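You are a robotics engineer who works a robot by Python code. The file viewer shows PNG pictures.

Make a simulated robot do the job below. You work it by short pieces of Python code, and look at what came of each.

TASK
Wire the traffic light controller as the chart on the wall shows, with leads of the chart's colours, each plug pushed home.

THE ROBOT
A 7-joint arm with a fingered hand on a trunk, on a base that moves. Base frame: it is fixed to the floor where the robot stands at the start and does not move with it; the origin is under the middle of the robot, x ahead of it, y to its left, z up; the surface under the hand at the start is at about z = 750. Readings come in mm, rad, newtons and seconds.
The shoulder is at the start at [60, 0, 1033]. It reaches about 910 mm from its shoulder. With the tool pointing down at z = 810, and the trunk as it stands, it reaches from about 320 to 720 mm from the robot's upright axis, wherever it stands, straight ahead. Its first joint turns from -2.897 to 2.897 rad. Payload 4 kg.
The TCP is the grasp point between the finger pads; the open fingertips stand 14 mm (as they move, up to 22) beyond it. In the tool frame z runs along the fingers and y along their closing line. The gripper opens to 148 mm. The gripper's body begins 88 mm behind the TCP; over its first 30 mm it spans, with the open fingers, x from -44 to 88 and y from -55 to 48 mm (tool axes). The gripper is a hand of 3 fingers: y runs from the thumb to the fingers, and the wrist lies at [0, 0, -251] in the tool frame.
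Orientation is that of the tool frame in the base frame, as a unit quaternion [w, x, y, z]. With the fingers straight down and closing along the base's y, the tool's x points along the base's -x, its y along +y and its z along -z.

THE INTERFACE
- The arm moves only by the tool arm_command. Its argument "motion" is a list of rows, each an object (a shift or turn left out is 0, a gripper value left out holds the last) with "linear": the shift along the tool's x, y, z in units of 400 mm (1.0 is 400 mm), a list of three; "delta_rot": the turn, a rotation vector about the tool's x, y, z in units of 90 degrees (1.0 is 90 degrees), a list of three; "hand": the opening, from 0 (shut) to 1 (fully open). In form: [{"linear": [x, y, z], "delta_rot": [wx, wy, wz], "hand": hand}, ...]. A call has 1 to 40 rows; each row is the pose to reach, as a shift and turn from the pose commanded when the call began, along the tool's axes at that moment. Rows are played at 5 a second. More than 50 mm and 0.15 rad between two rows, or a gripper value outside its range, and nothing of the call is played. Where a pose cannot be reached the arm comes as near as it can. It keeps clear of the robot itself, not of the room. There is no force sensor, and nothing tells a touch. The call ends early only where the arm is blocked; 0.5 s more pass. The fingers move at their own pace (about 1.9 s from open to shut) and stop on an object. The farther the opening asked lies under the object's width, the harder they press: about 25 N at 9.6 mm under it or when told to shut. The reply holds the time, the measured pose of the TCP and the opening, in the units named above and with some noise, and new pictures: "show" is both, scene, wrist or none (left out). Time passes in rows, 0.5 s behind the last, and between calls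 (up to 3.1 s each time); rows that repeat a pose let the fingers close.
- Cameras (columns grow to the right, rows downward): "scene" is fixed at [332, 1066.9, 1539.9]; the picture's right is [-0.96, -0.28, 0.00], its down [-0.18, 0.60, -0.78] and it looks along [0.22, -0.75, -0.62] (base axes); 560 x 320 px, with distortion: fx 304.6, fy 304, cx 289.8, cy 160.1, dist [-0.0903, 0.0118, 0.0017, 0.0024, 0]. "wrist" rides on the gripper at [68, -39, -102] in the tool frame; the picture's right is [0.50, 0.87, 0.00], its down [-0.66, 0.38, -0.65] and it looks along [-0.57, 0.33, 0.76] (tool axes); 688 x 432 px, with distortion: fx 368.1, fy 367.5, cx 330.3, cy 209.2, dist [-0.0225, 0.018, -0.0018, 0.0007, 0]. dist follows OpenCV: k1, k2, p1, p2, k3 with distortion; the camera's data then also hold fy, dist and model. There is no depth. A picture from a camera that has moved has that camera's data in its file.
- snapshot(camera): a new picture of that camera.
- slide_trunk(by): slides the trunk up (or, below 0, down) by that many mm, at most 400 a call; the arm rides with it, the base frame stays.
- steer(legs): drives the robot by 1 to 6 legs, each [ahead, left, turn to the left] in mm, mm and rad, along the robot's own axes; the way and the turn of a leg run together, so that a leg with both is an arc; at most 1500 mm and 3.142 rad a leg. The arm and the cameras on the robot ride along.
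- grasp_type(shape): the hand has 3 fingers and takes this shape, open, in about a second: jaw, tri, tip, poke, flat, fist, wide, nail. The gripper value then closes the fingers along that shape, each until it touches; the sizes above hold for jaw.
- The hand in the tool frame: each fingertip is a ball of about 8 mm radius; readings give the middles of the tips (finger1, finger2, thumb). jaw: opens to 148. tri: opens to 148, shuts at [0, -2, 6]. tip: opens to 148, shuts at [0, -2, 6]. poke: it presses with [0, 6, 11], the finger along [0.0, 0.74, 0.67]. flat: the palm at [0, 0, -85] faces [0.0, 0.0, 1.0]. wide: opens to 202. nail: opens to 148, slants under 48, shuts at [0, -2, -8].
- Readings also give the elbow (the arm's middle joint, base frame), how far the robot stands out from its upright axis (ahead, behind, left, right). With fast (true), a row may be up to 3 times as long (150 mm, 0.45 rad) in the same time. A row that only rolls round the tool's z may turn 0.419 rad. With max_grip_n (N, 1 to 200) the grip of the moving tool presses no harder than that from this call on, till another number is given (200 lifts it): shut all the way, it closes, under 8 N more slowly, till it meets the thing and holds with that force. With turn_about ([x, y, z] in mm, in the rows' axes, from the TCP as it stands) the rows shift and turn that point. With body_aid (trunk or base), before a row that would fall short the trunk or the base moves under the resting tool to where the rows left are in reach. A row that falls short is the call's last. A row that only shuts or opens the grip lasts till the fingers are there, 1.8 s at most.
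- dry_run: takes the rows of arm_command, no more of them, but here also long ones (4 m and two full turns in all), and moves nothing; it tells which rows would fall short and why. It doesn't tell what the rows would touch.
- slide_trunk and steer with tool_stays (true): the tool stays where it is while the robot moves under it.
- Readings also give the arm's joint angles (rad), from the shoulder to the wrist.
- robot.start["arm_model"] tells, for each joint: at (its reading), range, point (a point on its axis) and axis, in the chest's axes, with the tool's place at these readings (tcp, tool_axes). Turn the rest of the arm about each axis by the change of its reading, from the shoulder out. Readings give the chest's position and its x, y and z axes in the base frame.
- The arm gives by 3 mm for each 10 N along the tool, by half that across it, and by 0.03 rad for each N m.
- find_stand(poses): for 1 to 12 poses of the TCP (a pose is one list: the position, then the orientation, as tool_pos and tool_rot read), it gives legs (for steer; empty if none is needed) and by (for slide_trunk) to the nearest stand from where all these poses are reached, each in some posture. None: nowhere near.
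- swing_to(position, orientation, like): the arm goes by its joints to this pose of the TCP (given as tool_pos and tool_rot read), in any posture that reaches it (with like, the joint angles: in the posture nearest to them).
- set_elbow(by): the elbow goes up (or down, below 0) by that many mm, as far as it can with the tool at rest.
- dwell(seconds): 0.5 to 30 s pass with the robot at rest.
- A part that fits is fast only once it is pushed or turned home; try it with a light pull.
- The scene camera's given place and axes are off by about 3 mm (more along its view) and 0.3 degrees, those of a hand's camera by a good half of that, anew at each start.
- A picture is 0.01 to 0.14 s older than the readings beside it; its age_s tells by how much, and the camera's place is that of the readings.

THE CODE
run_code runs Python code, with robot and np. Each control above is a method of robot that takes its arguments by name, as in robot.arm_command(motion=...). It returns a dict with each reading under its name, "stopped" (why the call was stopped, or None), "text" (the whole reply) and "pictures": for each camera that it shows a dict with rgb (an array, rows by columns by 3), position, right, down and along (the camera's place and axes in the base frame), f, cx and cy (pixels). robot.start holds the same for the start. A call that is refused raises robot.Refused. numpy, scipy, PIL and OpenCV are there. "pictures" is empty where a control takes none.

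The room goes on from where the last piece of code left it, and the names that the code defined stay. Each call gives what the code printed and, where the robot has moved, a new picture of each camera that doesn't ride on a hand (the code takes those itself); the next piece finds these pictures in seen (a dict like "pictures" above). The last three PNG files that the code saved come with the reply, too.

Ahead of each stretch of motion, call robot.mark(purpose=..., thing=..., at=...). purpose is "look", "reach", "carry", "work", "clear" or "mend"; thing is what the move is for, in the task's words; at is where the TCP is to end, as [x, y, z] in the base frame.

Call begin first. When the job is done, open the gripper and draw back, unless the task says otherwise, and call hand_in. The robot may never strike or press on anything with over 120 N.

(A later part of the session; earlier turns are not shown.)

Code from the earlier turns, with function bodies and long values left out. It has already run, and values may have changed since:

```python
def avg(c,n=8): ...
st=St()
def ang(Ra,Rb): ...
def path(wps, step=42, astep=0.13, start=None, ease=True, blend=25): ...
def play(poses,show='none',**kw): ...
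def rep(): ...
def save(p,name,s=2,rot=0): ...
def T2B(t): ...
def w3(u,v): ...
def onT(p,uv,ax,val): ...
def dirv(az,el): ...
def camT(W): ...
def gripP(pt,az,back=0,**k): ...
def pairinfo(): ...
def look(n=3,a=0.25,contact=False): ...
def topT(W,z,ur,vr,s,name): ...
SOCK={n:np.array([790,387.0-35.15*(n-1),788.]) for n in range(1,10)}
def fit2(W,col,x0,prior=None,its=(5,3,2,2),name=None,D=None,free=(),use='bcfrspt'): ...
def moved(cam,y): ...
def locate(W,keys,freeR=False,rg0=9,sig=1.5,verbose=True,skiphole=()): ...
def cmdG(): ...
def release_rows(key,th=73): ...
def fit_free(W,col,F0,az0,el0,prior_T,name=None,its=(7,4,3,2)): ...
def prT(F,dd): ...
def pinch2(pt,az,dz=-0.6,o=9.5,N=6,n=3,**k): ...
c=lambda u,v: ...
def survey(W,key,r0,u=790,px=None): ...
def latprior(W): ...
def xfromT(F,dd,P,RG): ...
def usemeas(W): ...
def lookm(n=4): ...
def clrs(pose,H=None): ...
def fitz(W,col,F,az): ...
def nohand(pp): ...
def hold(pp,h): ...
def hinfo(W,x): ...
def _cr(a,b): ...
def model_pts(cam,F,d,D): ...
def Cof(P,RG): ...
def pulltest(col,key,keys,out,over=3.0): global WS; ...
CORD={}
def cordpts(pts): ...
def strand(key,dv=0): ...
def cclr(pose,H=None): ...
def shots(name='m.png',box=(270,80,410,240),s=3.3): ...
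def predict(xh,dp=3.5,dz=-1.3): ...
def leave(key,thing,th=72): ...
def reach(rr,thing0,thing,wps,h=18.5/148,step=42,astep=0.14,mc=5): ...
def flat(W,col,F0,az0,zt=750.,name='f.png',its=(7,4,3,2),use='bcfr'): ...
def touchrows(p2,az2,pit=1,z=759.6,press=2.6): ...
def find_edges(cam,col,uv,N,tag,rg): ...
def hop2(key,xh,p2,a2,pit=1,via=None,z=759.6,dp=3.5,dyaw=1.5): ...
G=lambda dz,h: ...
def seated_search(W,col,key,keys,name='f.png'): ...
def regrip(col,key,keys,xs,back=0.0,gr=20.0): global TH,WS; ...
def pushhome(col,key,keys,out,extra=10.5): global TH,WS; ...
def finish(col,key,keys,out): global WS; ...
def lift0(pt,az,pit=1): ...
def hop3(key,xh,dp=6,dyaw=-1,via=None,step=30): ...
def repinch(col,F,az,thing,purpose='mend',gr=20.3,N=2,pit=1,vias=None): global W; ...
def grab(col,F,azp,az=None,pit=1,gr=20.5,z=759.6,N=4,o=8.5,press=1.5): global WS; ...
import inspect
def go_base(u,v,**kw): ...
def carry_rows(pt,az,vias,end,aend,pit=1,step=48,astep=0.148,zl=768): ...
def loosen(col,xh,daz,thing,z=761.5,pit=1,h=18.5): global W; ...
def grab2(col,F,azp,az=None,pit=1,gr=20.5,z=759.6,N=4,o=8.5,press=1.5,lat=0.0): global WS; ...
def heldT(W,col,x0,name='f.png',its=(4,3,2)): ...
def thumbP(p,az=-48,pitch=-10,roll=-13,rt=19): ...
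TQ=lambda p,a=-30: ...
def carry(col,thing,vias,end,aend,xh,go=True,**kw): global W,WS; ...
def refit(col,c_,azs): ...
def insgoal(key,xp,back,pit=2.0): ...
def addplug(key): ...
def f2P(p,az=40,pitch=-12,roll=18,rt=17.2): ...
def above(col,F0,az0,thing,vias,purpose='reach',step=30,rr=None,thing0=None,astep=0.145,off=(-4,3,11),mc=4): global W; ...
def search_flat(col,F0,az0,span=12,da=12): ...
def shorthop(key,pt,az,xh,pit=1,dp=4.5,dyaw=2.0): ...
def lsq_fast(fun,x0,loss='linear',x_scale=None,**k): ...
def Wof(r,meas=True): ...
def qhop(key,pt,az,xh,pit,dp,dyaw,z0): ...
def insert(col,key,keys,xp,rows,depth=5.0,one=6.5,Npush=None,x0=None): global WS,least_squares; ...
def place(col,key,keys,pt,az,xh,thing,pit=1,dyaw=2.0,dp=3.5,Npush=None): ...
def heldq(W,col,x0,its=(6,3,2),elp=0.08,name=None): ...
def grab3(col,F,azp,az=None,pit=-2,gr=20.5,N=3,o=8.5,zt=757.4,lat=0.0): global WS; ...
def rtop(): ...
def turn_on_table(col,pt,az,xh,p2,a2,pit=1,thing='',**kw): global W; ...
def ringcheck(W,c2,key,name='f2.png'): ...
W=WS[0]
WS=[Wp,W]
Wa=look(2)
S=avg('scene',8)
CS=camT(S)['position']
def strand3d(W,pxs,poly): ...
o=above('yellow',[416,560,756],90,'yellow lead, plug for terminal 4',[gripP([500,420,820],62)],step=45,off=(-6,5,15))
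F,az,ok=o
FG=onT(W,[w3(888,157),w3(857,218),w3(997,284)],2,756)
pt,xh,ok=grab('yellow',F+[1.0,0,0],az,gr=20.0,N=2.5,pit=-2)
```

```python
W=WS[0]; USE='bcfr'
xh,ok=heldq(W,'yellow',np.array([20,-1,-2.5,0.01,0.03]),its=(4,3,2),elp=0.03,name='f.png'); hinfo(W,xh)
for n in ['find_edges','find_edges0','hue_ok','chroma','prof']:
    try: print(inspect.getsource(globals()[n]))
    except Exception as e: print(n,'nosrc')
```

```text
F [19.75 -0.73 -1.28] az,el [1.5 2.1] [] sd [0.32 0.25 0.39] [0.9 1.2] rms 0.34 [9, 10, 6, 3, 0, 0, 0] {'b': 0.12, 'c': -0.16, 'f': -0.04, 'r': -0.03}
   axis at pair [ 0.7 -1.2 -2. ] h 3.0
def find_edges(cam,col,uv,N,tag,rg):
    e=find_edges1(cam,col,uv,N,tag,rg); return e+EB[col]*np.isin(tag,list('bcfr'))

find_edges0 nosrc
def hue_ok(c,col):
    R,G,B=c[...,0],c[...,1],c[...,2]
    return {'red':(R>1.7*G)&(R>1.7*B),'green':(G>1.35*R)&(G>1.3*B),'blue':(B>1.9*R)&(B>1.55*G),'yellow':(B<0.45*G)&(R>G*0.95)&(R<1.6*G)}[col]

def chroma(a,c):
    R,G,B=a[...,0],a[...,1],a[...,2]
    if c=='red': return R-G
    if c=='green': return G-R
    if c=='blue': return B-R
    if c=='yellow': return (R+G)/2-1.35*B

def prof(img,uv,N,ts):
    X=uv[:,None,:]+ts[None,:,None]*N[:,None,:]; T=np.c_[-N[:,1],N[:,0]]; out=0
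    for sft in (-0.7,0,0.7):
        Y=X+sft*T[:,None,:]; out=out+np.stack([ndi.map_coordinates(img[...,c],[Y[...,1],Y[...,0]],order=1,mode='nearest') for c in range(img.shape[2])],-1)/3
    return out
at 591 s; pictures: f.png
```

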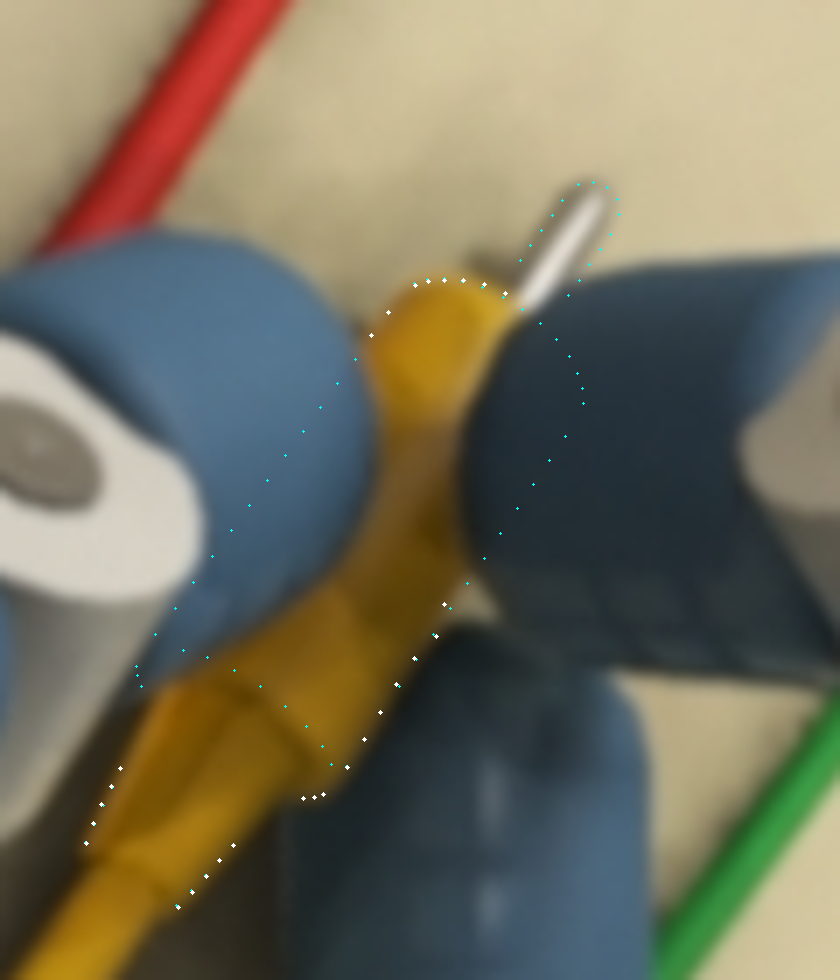

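```python
vias=[(440,528,772,82),(530,420,778,62),(600,285,778,48),(652,215,774,42),(710,212,770,40)]
xh2=carry('yellow','yellow lead, plug to terminal 4',vias,(749,236),40,xh,pit=-2,step=47)
S=avg('scene',6); topT(S,755,(330,830),(-290,790),1.3,'t.png'); rep()
```

```text
15 23.1 [(13, {3: (6.2, 'th')}), (14, {3: (3.8, 'th')})]
every row is in reach

594.4 w 11.3 sep 23.1 top [7.8, -0.6, 14.8] f2 [0.5, -11.1, 0.8] th [0.1, 12.0, 0.5] [0.8 2.7 0.2]
F [20.03 -1.06 -2.34] az,el [-0.2  4.7] [] sd [0.37 0.26 0.39] [1.2 1.9] rms 0.26 [9, 9, 6, 3, 0, 0, 0] {'b': 0.08, 'c': -0.13, 'f': 0.02, 'r': -0.01}
   axis at pair [ 0.3 -1.  -4. ] h 4.6
True
t 594.4 pos [767.1, 173.8, 769.4] err [0.8 2.7 0. ] rerr [-0.002 -0.002 -0.   ] w 11.3 tips [[7.8, 5.2, 3.7], [-11.0, 6.5, 5.5], [0.1, -13.8, 5.3]] q [0.599, 1.424, 0.703, 1.662, -0.747, -0.298, 0.504] base [97.4, 123.9, -0.087]
at 594 s; pictures: scene, w.png, f.png, t.png
```

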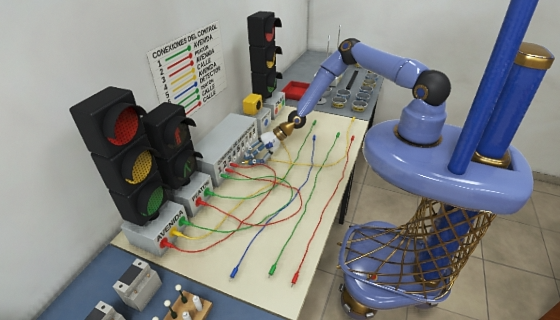

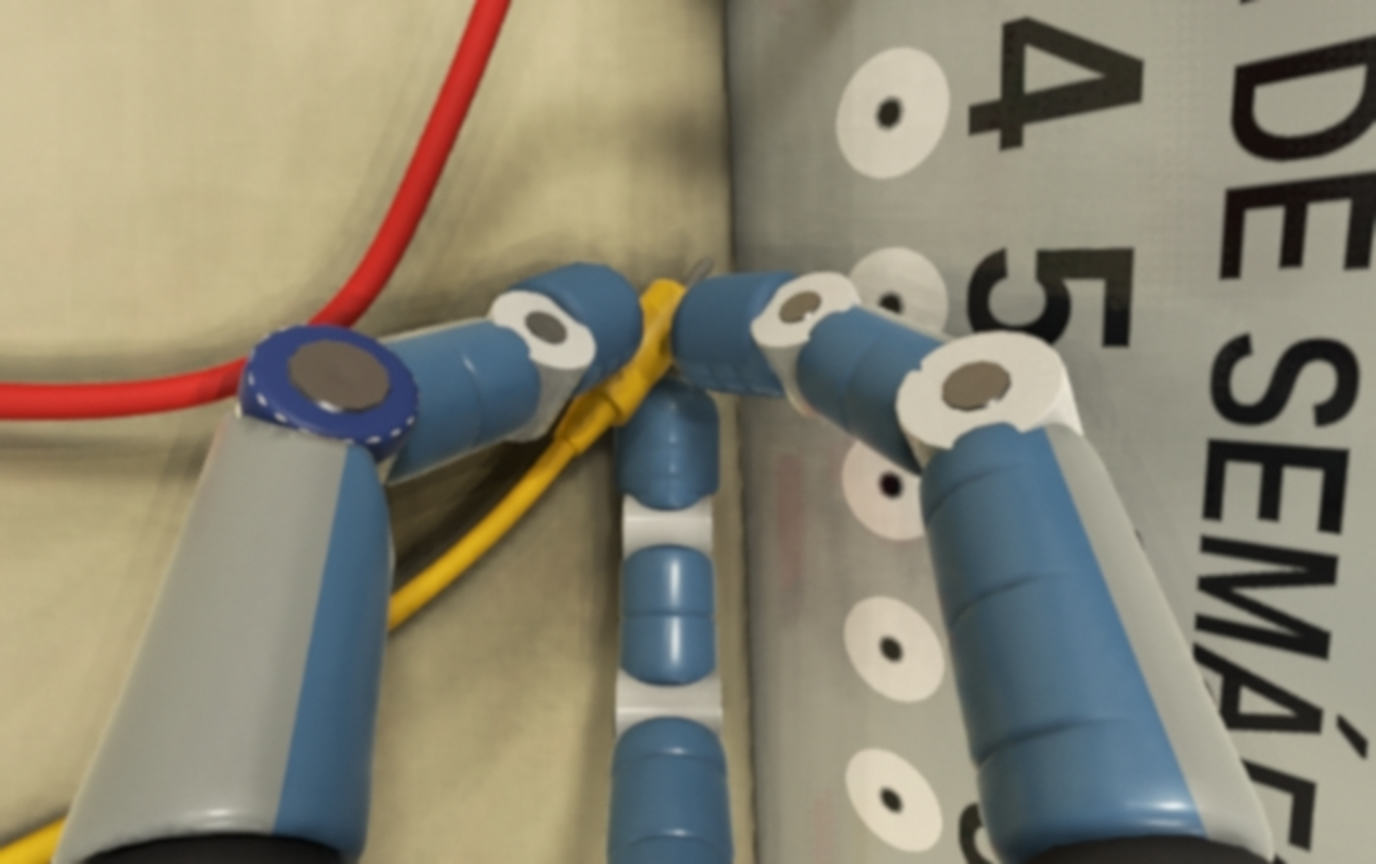

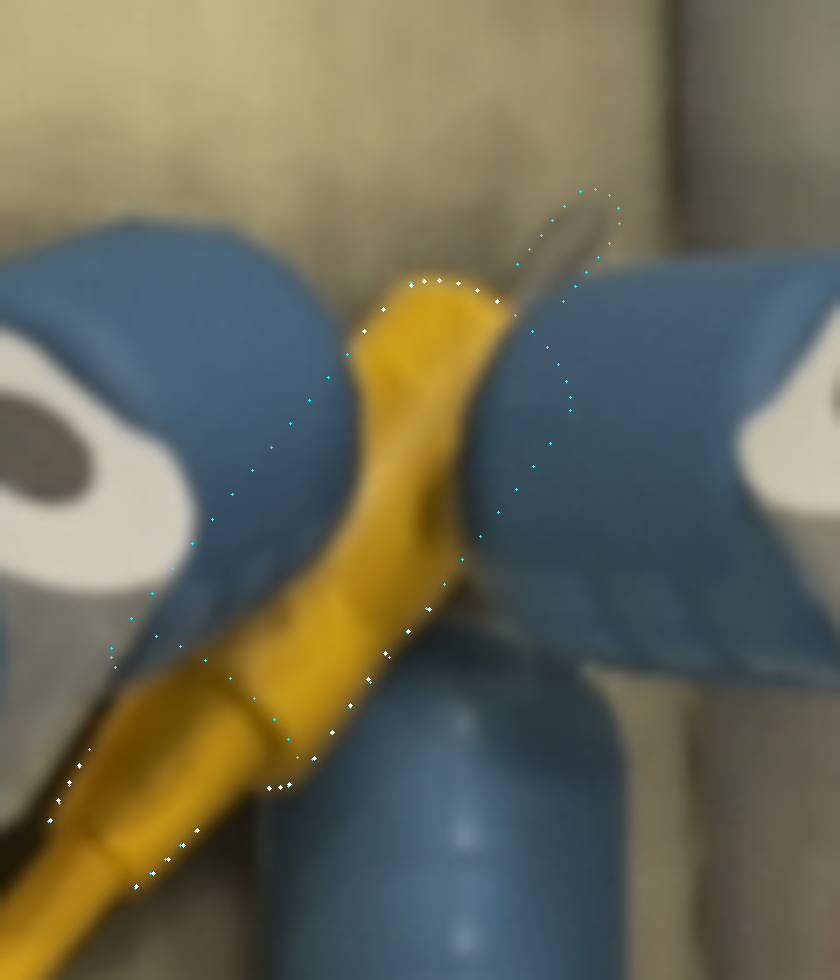

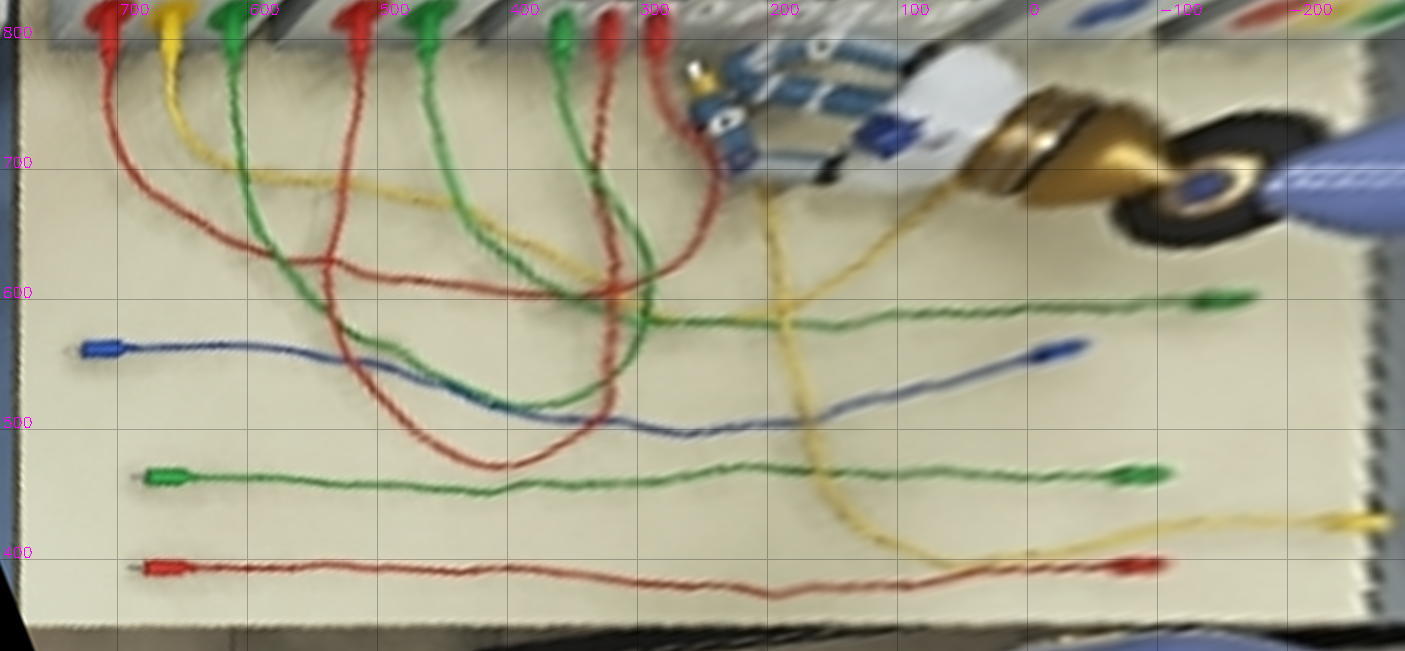

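```python
def loosen(col,xh,daz,thing,z=760.8,pit=-2,h=18.5,azs=None):
    global W
    P,RG=cmdG(); a0=np.degrees(np.arctan2(RG[1,0],RG[0,0])); F0=P+RG@xh[:3]; azp=a0+np.degrees(xh[3])
    c_=F0-20.5*dirv(np.radians(azp),0); c_[2]=z
    n=max(2,int(np.ceil(abs(daz)/8.4))); rows=[gripP(P+(c_-P)*(i+1)/n,a0+daz*(i+1)/n,pitch=pit)+(h/148,) for i in range(n)]
    robot.mark(purpose='reach',thing=thing,at=rows[-1][0].round(0).tolist())
    play(rows,max_grip_n=200); W=look(2); save(W,'w.png',2); print(st.r['time_s'],pairinfo(),W['res'].round(1),'hand',round(a0+daz,1))
    return refit(col,c_,np.arange(a0+daz-28,a0+daz+29,4))
def grab2(col,F,azp,az=None,pit=-2,gr=20.5,z=759.6,N=3,o=8.5,press=1.5,lat=0.0):
    global WS
    az=azp if az is None else az
    d=dirv(np.radians(azp),0); pt=np.array(F,float)-gr*d+lat*np.array([-d[1],d[0],0]); pt[2]=z; G=lambda dz:gripP(pt+[0,0,dz],az,pitch=pit)
    rows=nohand(path([G(0.9)],step=5,astep=0.14,ease=False))
    r=play(rows+[G(0.1)+(o/148,),G(-0.7)+(o/148,),G(-press)+(o/148,),G(-press)+(o/148,)],max_grip_n=N,show='wrist') if ang(st.R,G(0)[1])<0.06 and np.linalg.norm(st.p-G(0.9)[0])<2.5 else (play(rows) and play([G(0.1)+(o/148,),G(-0.7)+(o/148,),G(-press)+(o/148,),G(-press)+(o/148,)],max_grip_n=N,show='wrist'))
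    W=Wof(r); WS=[W]; print('shut',r['time_s'],pairinfo(),W['res'].round(1),rtop())
    da=np.radians(azp-az); x0=np.array([gr,-1.5+gr*da,-2.6-gr*np.radians(pit),da,-np.radians(pit)])
    xh,ok=heldq(W,col,x0,name='f.png',elp=0.025,its=(6,3,2)); hinfo(W,xh); save(W,'w.png',2); return pt,az,xh
F,az,ok=loosen('yellow',xh2,-12,'yellow lead, plug below terminal 4')
```

```text
595.3 w 17.1 sep 27.9 top [9.6, 0.1, 16.9] f2 [-0.2, -14.6, -0.6] th [-0.2, 13.3, -0.7] [0.7 0.8 0.1] hand 28.0
start 14.6 [767. 246. 756.] 32.0
yellow F [768.3 244.8 756. ] az 29.9 rms 0.36 [10, 6, 8, 3, 0, 0, 0]
at 595 s; pictures: scene, w.png, f.png
```

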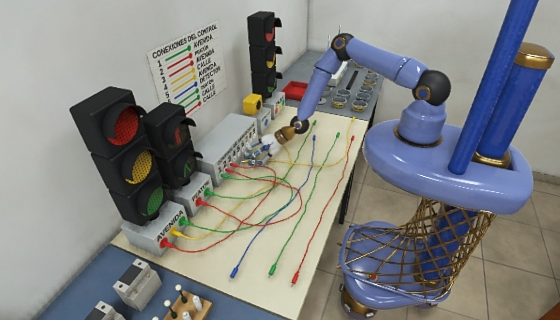

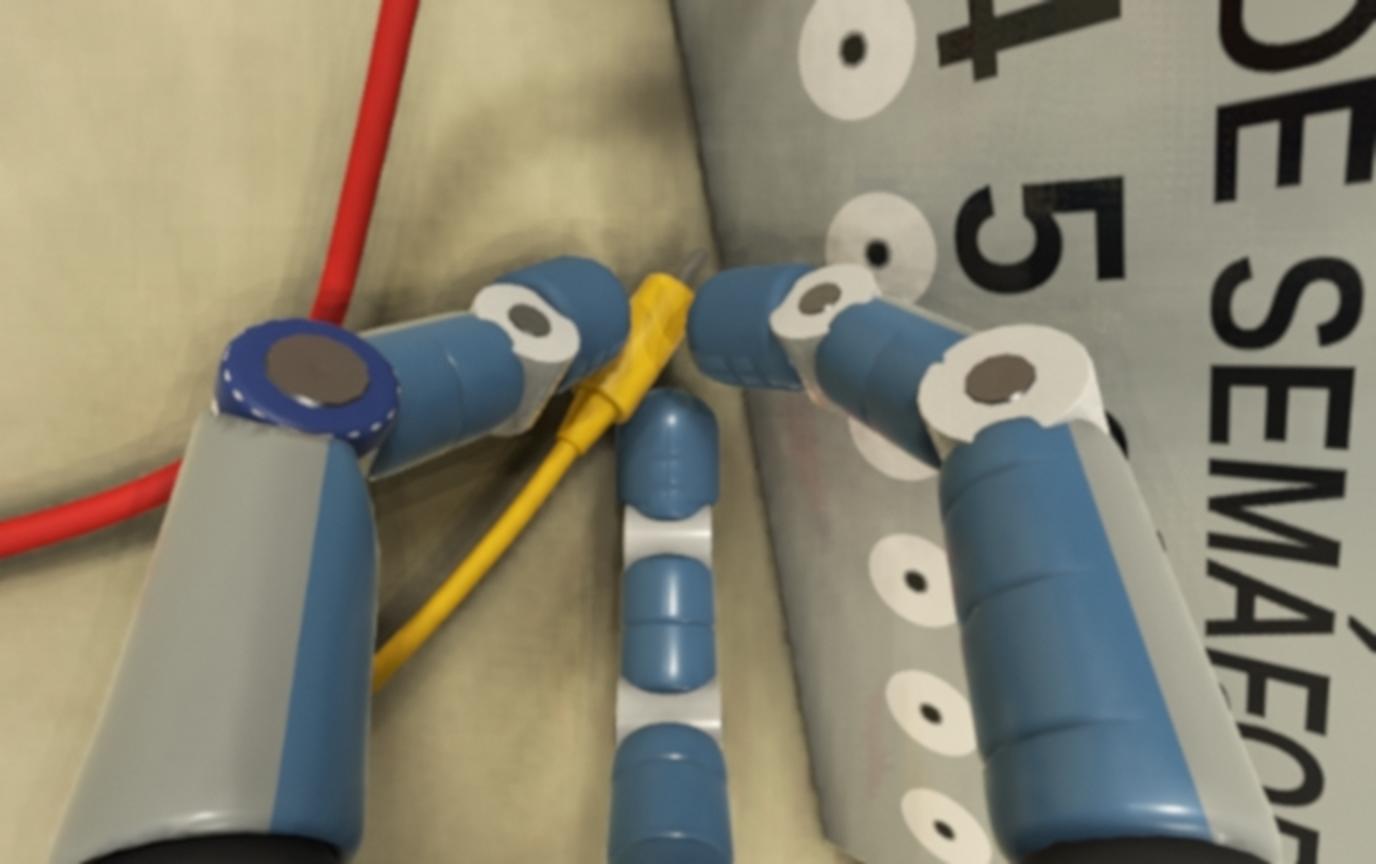

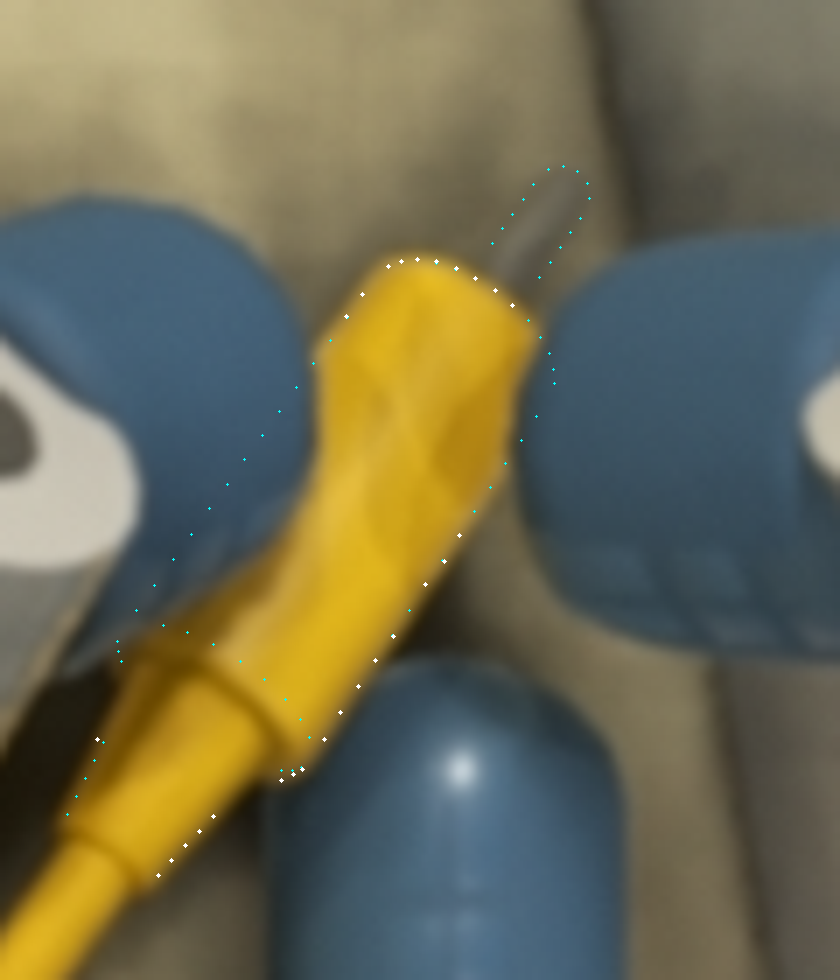

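```python
pt,az,xh=grab2('yellow',F,az,az=29,gr=20.3,N=3)
```

```text
shut 596.4 w 14.0 sep 22.9 top [8.4, -0.1, 15.1] f2 [0.4, -11.4, 1.3] th [0.0, 11.5, 0.7] [-0.  -0.3  1.6] [10.  12.8 13.3]
F [20.55 -0.49 -1.47] az,el [1.2 3.3] [] sd [0.36 0.26 0.4 ] [0.9 1.4] rms 0.22 [9, 9, 6, 3, 0, 0, 0] {'b': -0.03, 'c': -0.03, 'f': -0.01, 'r': -0.09}
   axis at pair [ 0.2 -0.9 -2.6] h 3.7
at 596 s; pictures: scene, f.png, w.png
```

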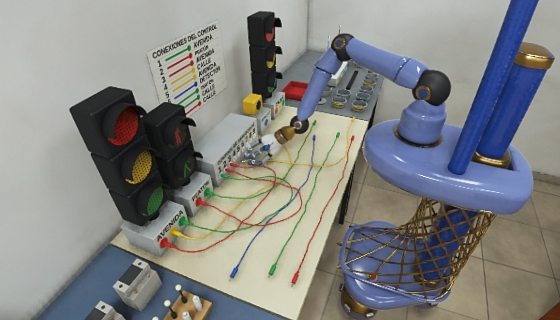

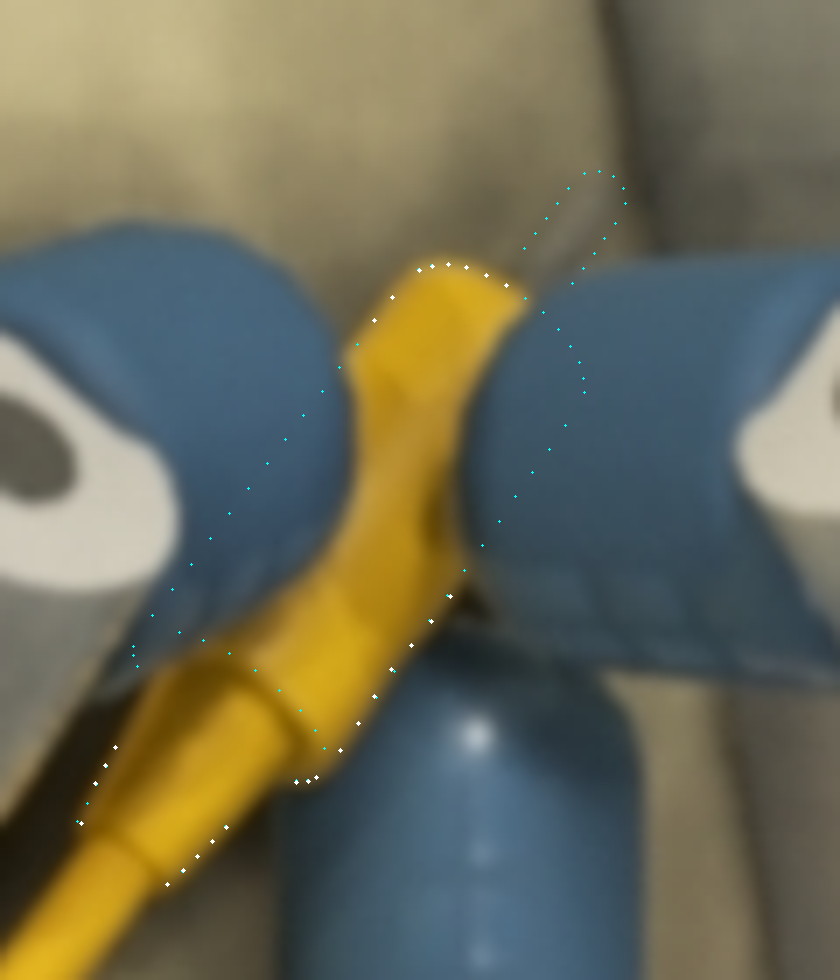

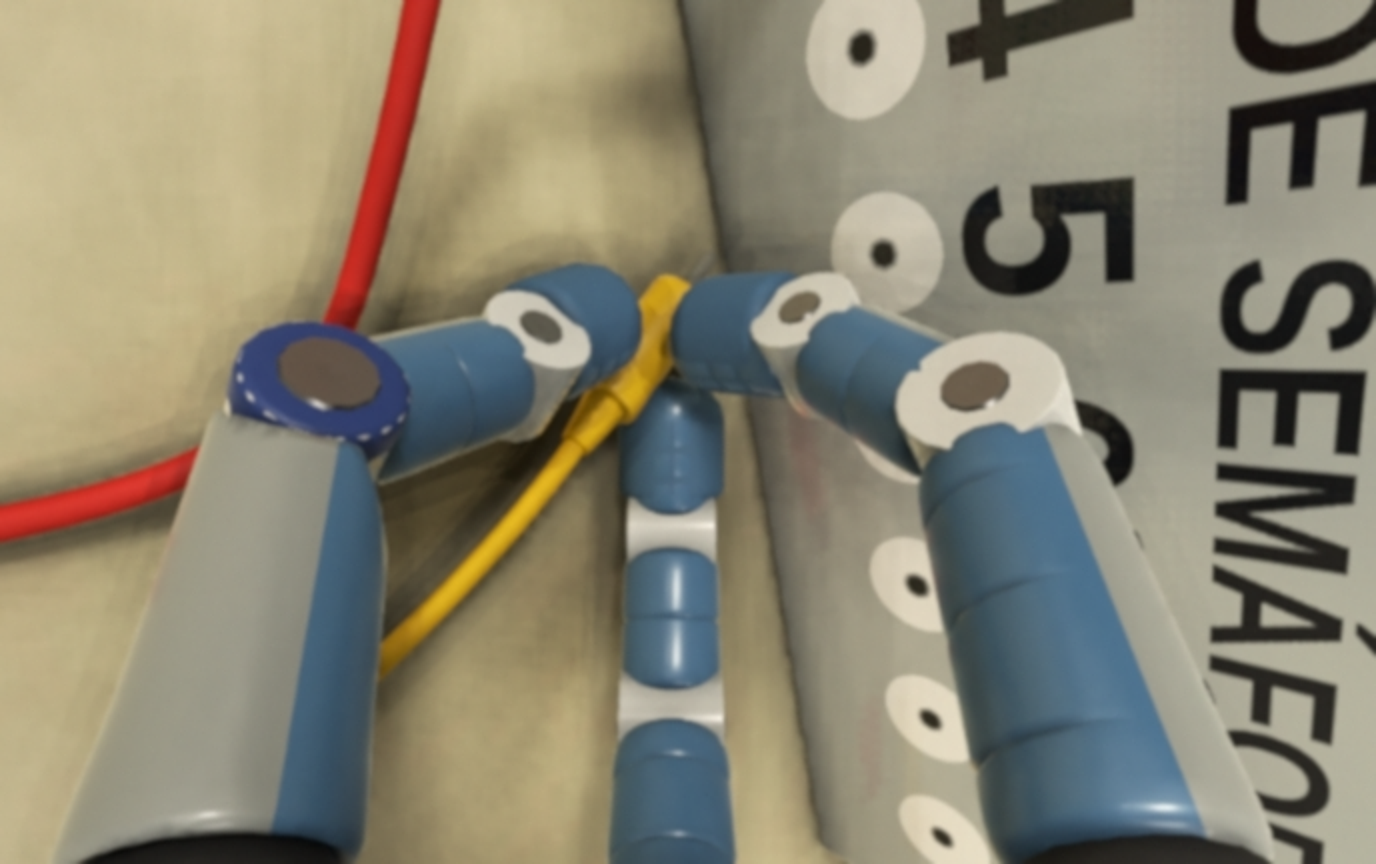

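```python
W=WS[0]; P,RG,c2=locate(W,[4,7,8]); print((P-cmdG()[0]).round(2),W['res'].round(2))
W=look(3,a=0); P,RG,c2=locate(W,[4,7,8]); print((P-cmdG()[0]).round(2),W['res'].round(2))
```

```text
holes [4] rings {4: 24, 7: 9, 8: 9} shift [-0.7   1.12 -1.63] rot [-1.   1.4 -2.2] [] rms 0.25
[-0.91  0.49 -0.08] [-0.04 -0.35  1.63]
holes [4] rings {4: 24, 7: 9, 8: 9} shift [-0.77  0.82 -0.16] rot [-1.2  0.3 -2.4] [] rms 0.24
[-0.84  0.5  -0.14] [-0.04 -0.35  1.63]
at 596 s; pictures: none, as the robot has not moved
```

```python
PYAW=3
out=place('yellow',4,[4],pt,az,xh,'yellow lead, plug to terminal 4',pit=-2,dyaw=1.5,dp=2)
```

```text
6 clr 11.0 turn 28.7 every row is in reach

598.1 w 14.1 sep 22.9 top [8.4, 1.0, 14.1] f2 [0.4, -11.4, 1.3] th [0.0, 11.5, 0.7]
F [21.57 -0.66 -1.93] az,el [2.8 6. ] [] sd [0.28 0.24 0.4 ] [1.  1.6] rms 0.27 [8, 9, 6, 3, 0, 0, 0] {'b': -0.01, 'c': 0.31, 'f': -0.01, 'r': -0.4}
   axis at pair [ 0.2 -1.7 -4.2] h 5.2
holes [4] rings {4: 35} shift [ 0.21  0.1  -0.57] rot [0.5 1.2 3. ] [] rms 1.13
tip rel socket [-5.09 -1.02 -1.82] plug yaw,pitch [3.2 1.6]
drift [ 0.1 -0.2]
599.1 w 14.2 sep 22.9 top [8.4, 1.0, 14.1] f2 [0.4, -11.4, 1.3] th [0.0, 11.5, 0.7]
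start 22.7 (11.5, 0, 0)
holes [] rings {4: 16} shift [-0.24  0.73 -1.15] rot [1.6 0.5 1.1] [] rms 0.41
F [20.85 -1.88 -3.23] az,el [0.  4.7] [] sd [0.53 0.28 0.36] [1.4 2.1] rms 0.34 [9, 8, 5, 3, 0, 0, 0] {'b': 0.06, 'c': 0.09, 'f': -0.09, 'r': -0.73}
GAP 10.80 yaw,pitch [0.3 0.3] pair mid - axis [-0.   2.   5.9] pair rel socket [-31.1   1.8   5.8]
lag [-1.31  1.47 -0.11]
at 599 s; pictures: scene, m.png, w.png, f.png
```

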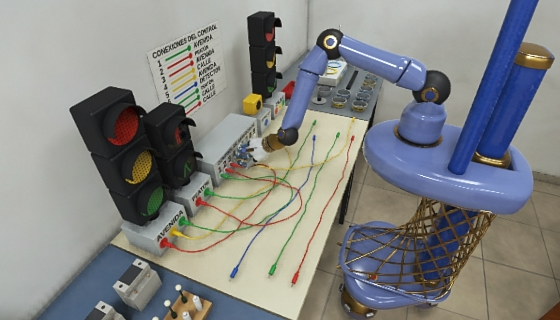

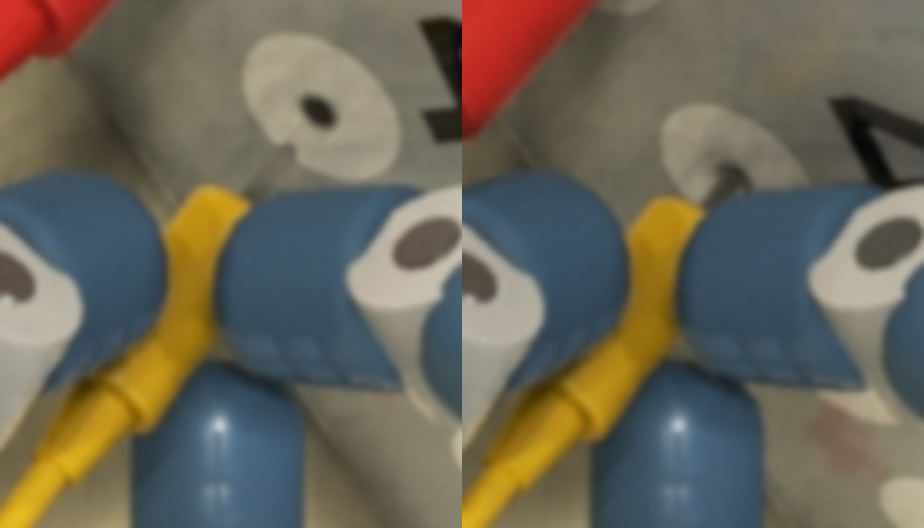

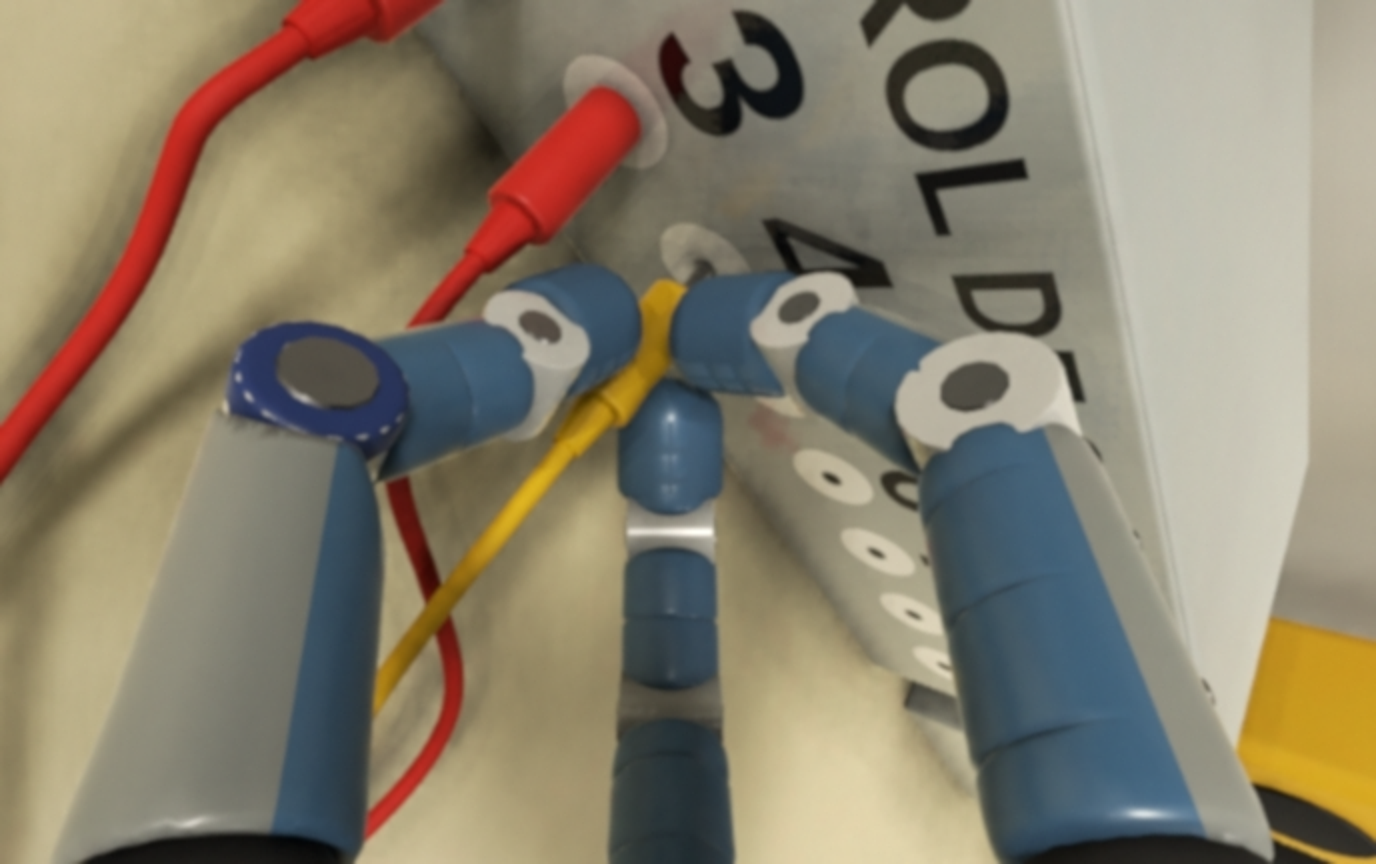

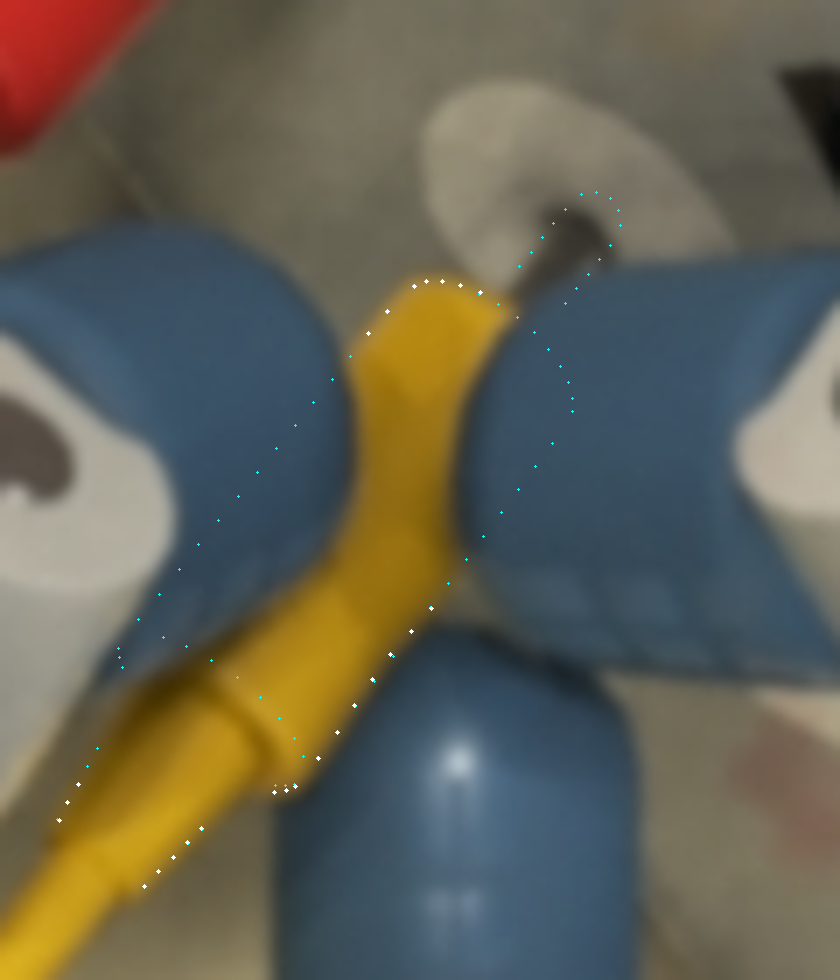

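```python
YB=3
robot.mark(purpose='work',thing='yellow plug in terminal 4: push home',at=T2B(SOCK[4]-[20,0,0]).round(0).tolist())
out=regrip('yellow',4,[4,6,7],out[0]); shots(); save(WS[-1],'w.png',2)
```

```text
600.4 w 20.7 sep 32.3 top [14.7, 0.3, 21.0] f2 [-0.4, -15.8, -2.7] th [-0.7, 16.5, -1.9]
holes [6, 7] rings {4: 14, 6: 36, 7: 36} shift [-0.68  1.43 -0.39] rot [ 0.2 -1.8  0.4] [] rms 0.38
F [18.72 -1.28 -3.83] az,el [-1.2  7.2] [] sd [0.33 0.19 0.23] [0.8 1.3] rms 0.35 [18, 10, 13, 6, 0, 0, 0] {'b': 0.02, 'c': 0.15, 'f': -0.06, 'r': -0.6}
GAP 11.79 yaw,pitch [-0.9  2.9] pair mid - axis [0.  1.3 4. ] pair rel socket [-30.9   1.9   2.4]
off [-0.13  1.19 -0.25]
603.1 w 5.7 sep 19.7 top [10.9, -0.4, 15.1] f2 [1.4, -10.1, 1.1] th [2.4, 9.5, 1.2]
holes [6, 7] rings {4: 14, 6: 25, 7: 20} shift [-0.17  0.4  -0.52] rot [-0.   0.9 -1.1] [] rms 0.28
F [24.14 -1.82  0.85] az,el [ -0.6 -14.3] [] sd [0.55 0.29 0.43] [1.1 1.1] rms 0.21 [7, 10, 6, 4, 0, 0, 0] {'b': -0.16, 'c': -0.03, 'f': -0.09, 'r': -0.38}
GAP 12.09 yaw,pitch [1.8 4.9] pair mid - axis [-0.   1.3 -5.4] pair rel socket [-33.3   0.5  -8. ]
C rel socket [-32.33   0.87  -2.87] lag [-0.65  1.05 -0.24]
at 603 s; pictures: scene, f.png, m.png, w.png
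```

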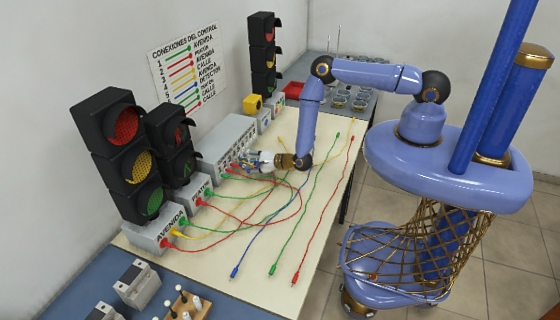

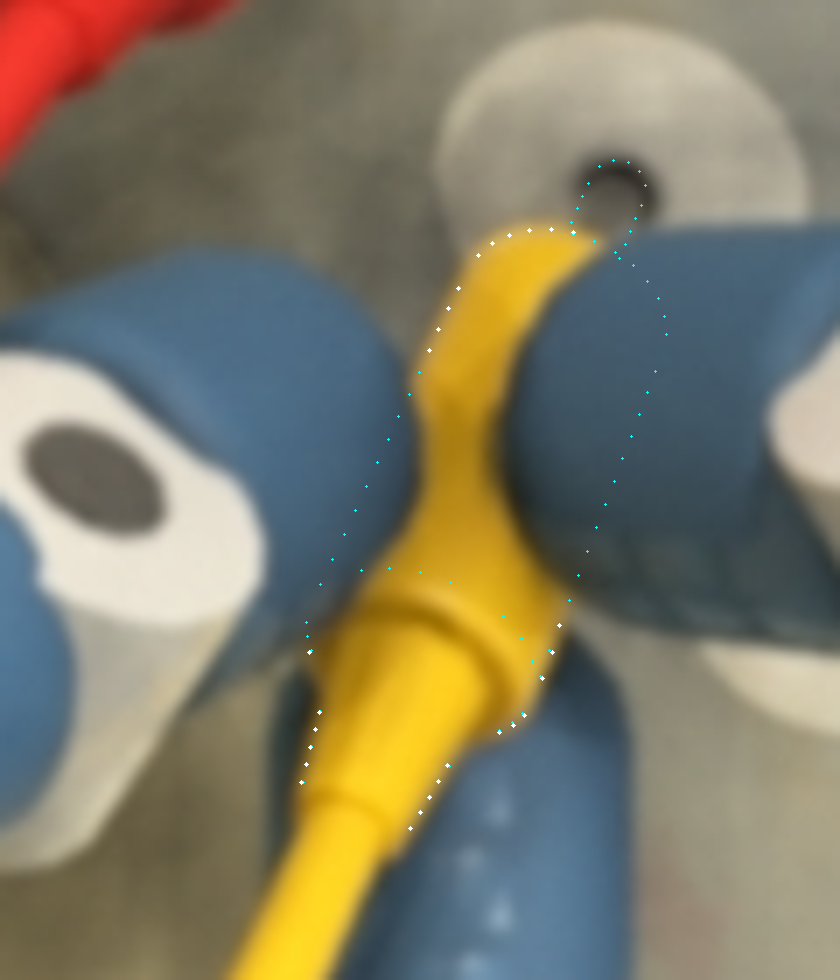

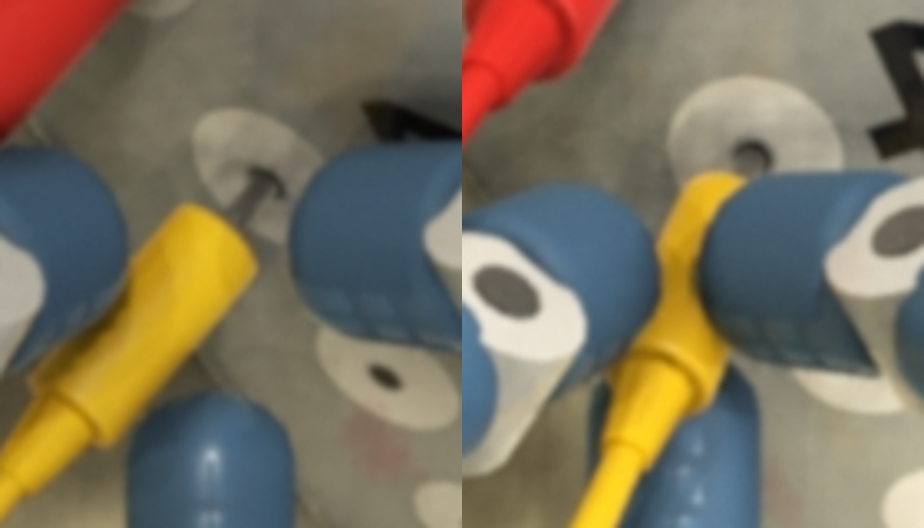

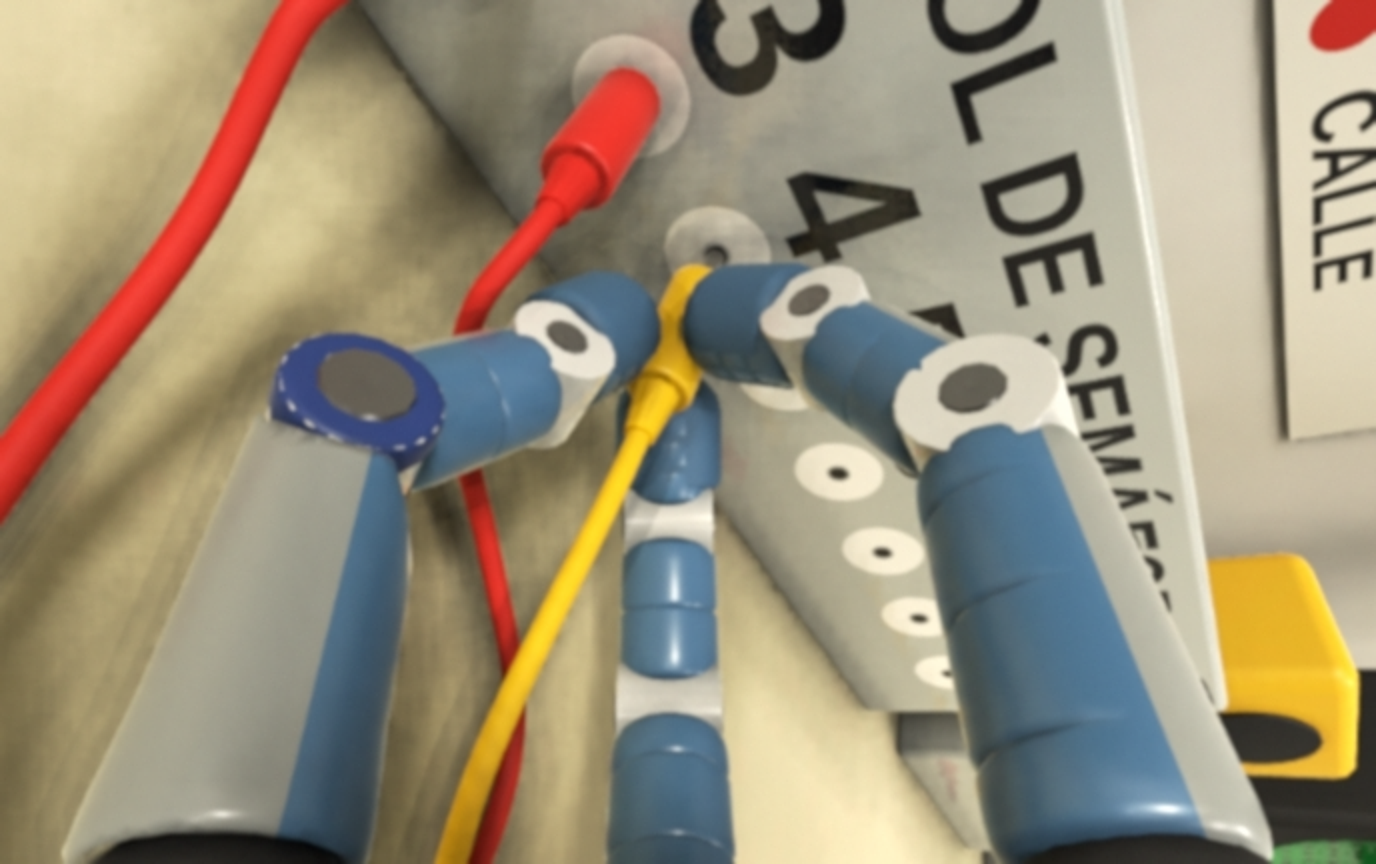

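```python
def finish(col,key,keys,out,lim=1.2):
    global WS
    out=(out[0],min(out[1],11.8))+tuple(out[2:]); out=pushhome(col,key,keys,out); Wp=WS[0]
    if out[1]<lim and np.linalg.norm(np.array(st.r['fingertips'])[1]-[-9,5.5,4.5])<4.5:
        out=pulltest(col,key,keys,out); WS=[Wp]+WS
    shots(s=4.5); rep(); return out
out=finish('yellow',4,[4,5,6,7],out)
```

```text
604.5 w 6.5 sep 19.2 top [9.9, -0.3, 15.5] f2 [0.8, -9.6, 0.1] th [2.4, 9.5, 1.2]
holes [5, 6, 7] rings {5: 7, 6: 36, 7: 22} shift [-0.48  1.24 -0.77] rot [ 1.6  0.5 -1.8] [] rms 0.33
holes [5, 6, 7] rings {5: 7, 6: 36, 7: 22} shift [-0.48  1.24 -0.77] rot [ 1.6  0.5 -1.8] [] rms 0.33
F [22.89 -2.92  0.11] az,el [ -1.8 -14.8] [] sd [0.31 0.15 0.2 ] [0.8 0.9] rms 0.28 [5, 10, 5, 5, 0, 0, 0] {'b': -0.3, 'c': -0.03, 'f': -0.11, 'r': -0.26}
GAP 0.73 yaw,pitch [1.5 2.2] pair mid - axis [-0.   2.2 -5.1] pair rel socket [-21.4   1.8  -5.7]
C rel socket [-20.11   1.95  -0.  ] lag [-10.75   2.79   0.97]
605.4 w 6.0 sep 19.6 top [10.3, -0.1, 14.9] f2 [1.7, -10.1, 0.5] th [2.4, 9.5, 1.2]
holes [5, 6, 7] rings {5: 10, 6: 36, 7: 22} shift [-0.18  0.1  -0.96] rot [ 0.2  0.5 -0.1] [] rms 0.34
holes [5, 6, 7] rings {5: 10, 6: 36, 7: 22} shift [-0.18  0.1  -0.96] rot [ 0.2  0.5 -0.1] [] rms 0.34
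F [24.23 -2.42 -0.38] az,el [ -1.  -16.3] [] sd [0.27 0.13 0.2 ] [0.7 0.7] rms 0.24 [5, 10, 6, 4, 0, 0, 0] {'b': -0.25, 'c': 0.04, 'f': -0.07, 'r': -0.33}
GAP 1.01 yaw,pitch [2.1 0.9] pair mid - axis [-0.   1.8 -5.2] pair rel socket [-22.7   1.   -5.3]
C rel socket [-21.8    1.33   0.03] lag [1.34 2.79 1.  ]
t 605.4 pos [783.5, 216.5, 790.5] err [1.2 2.7 1.7] rerr [ 0.004 -0.004  0.001] w 6.0 tips [[9.3, 5.5, 5.7], [-10.1, 5.8, 6.6], [0.5, -10.7, 6.8]] q [0.024, 1.417, 0.422, 1.721, 0.11, -1.281, 0.614] base [99.5, 125.7, -0.087]
at 605 s; pictures: scene, f.png, m.png
```

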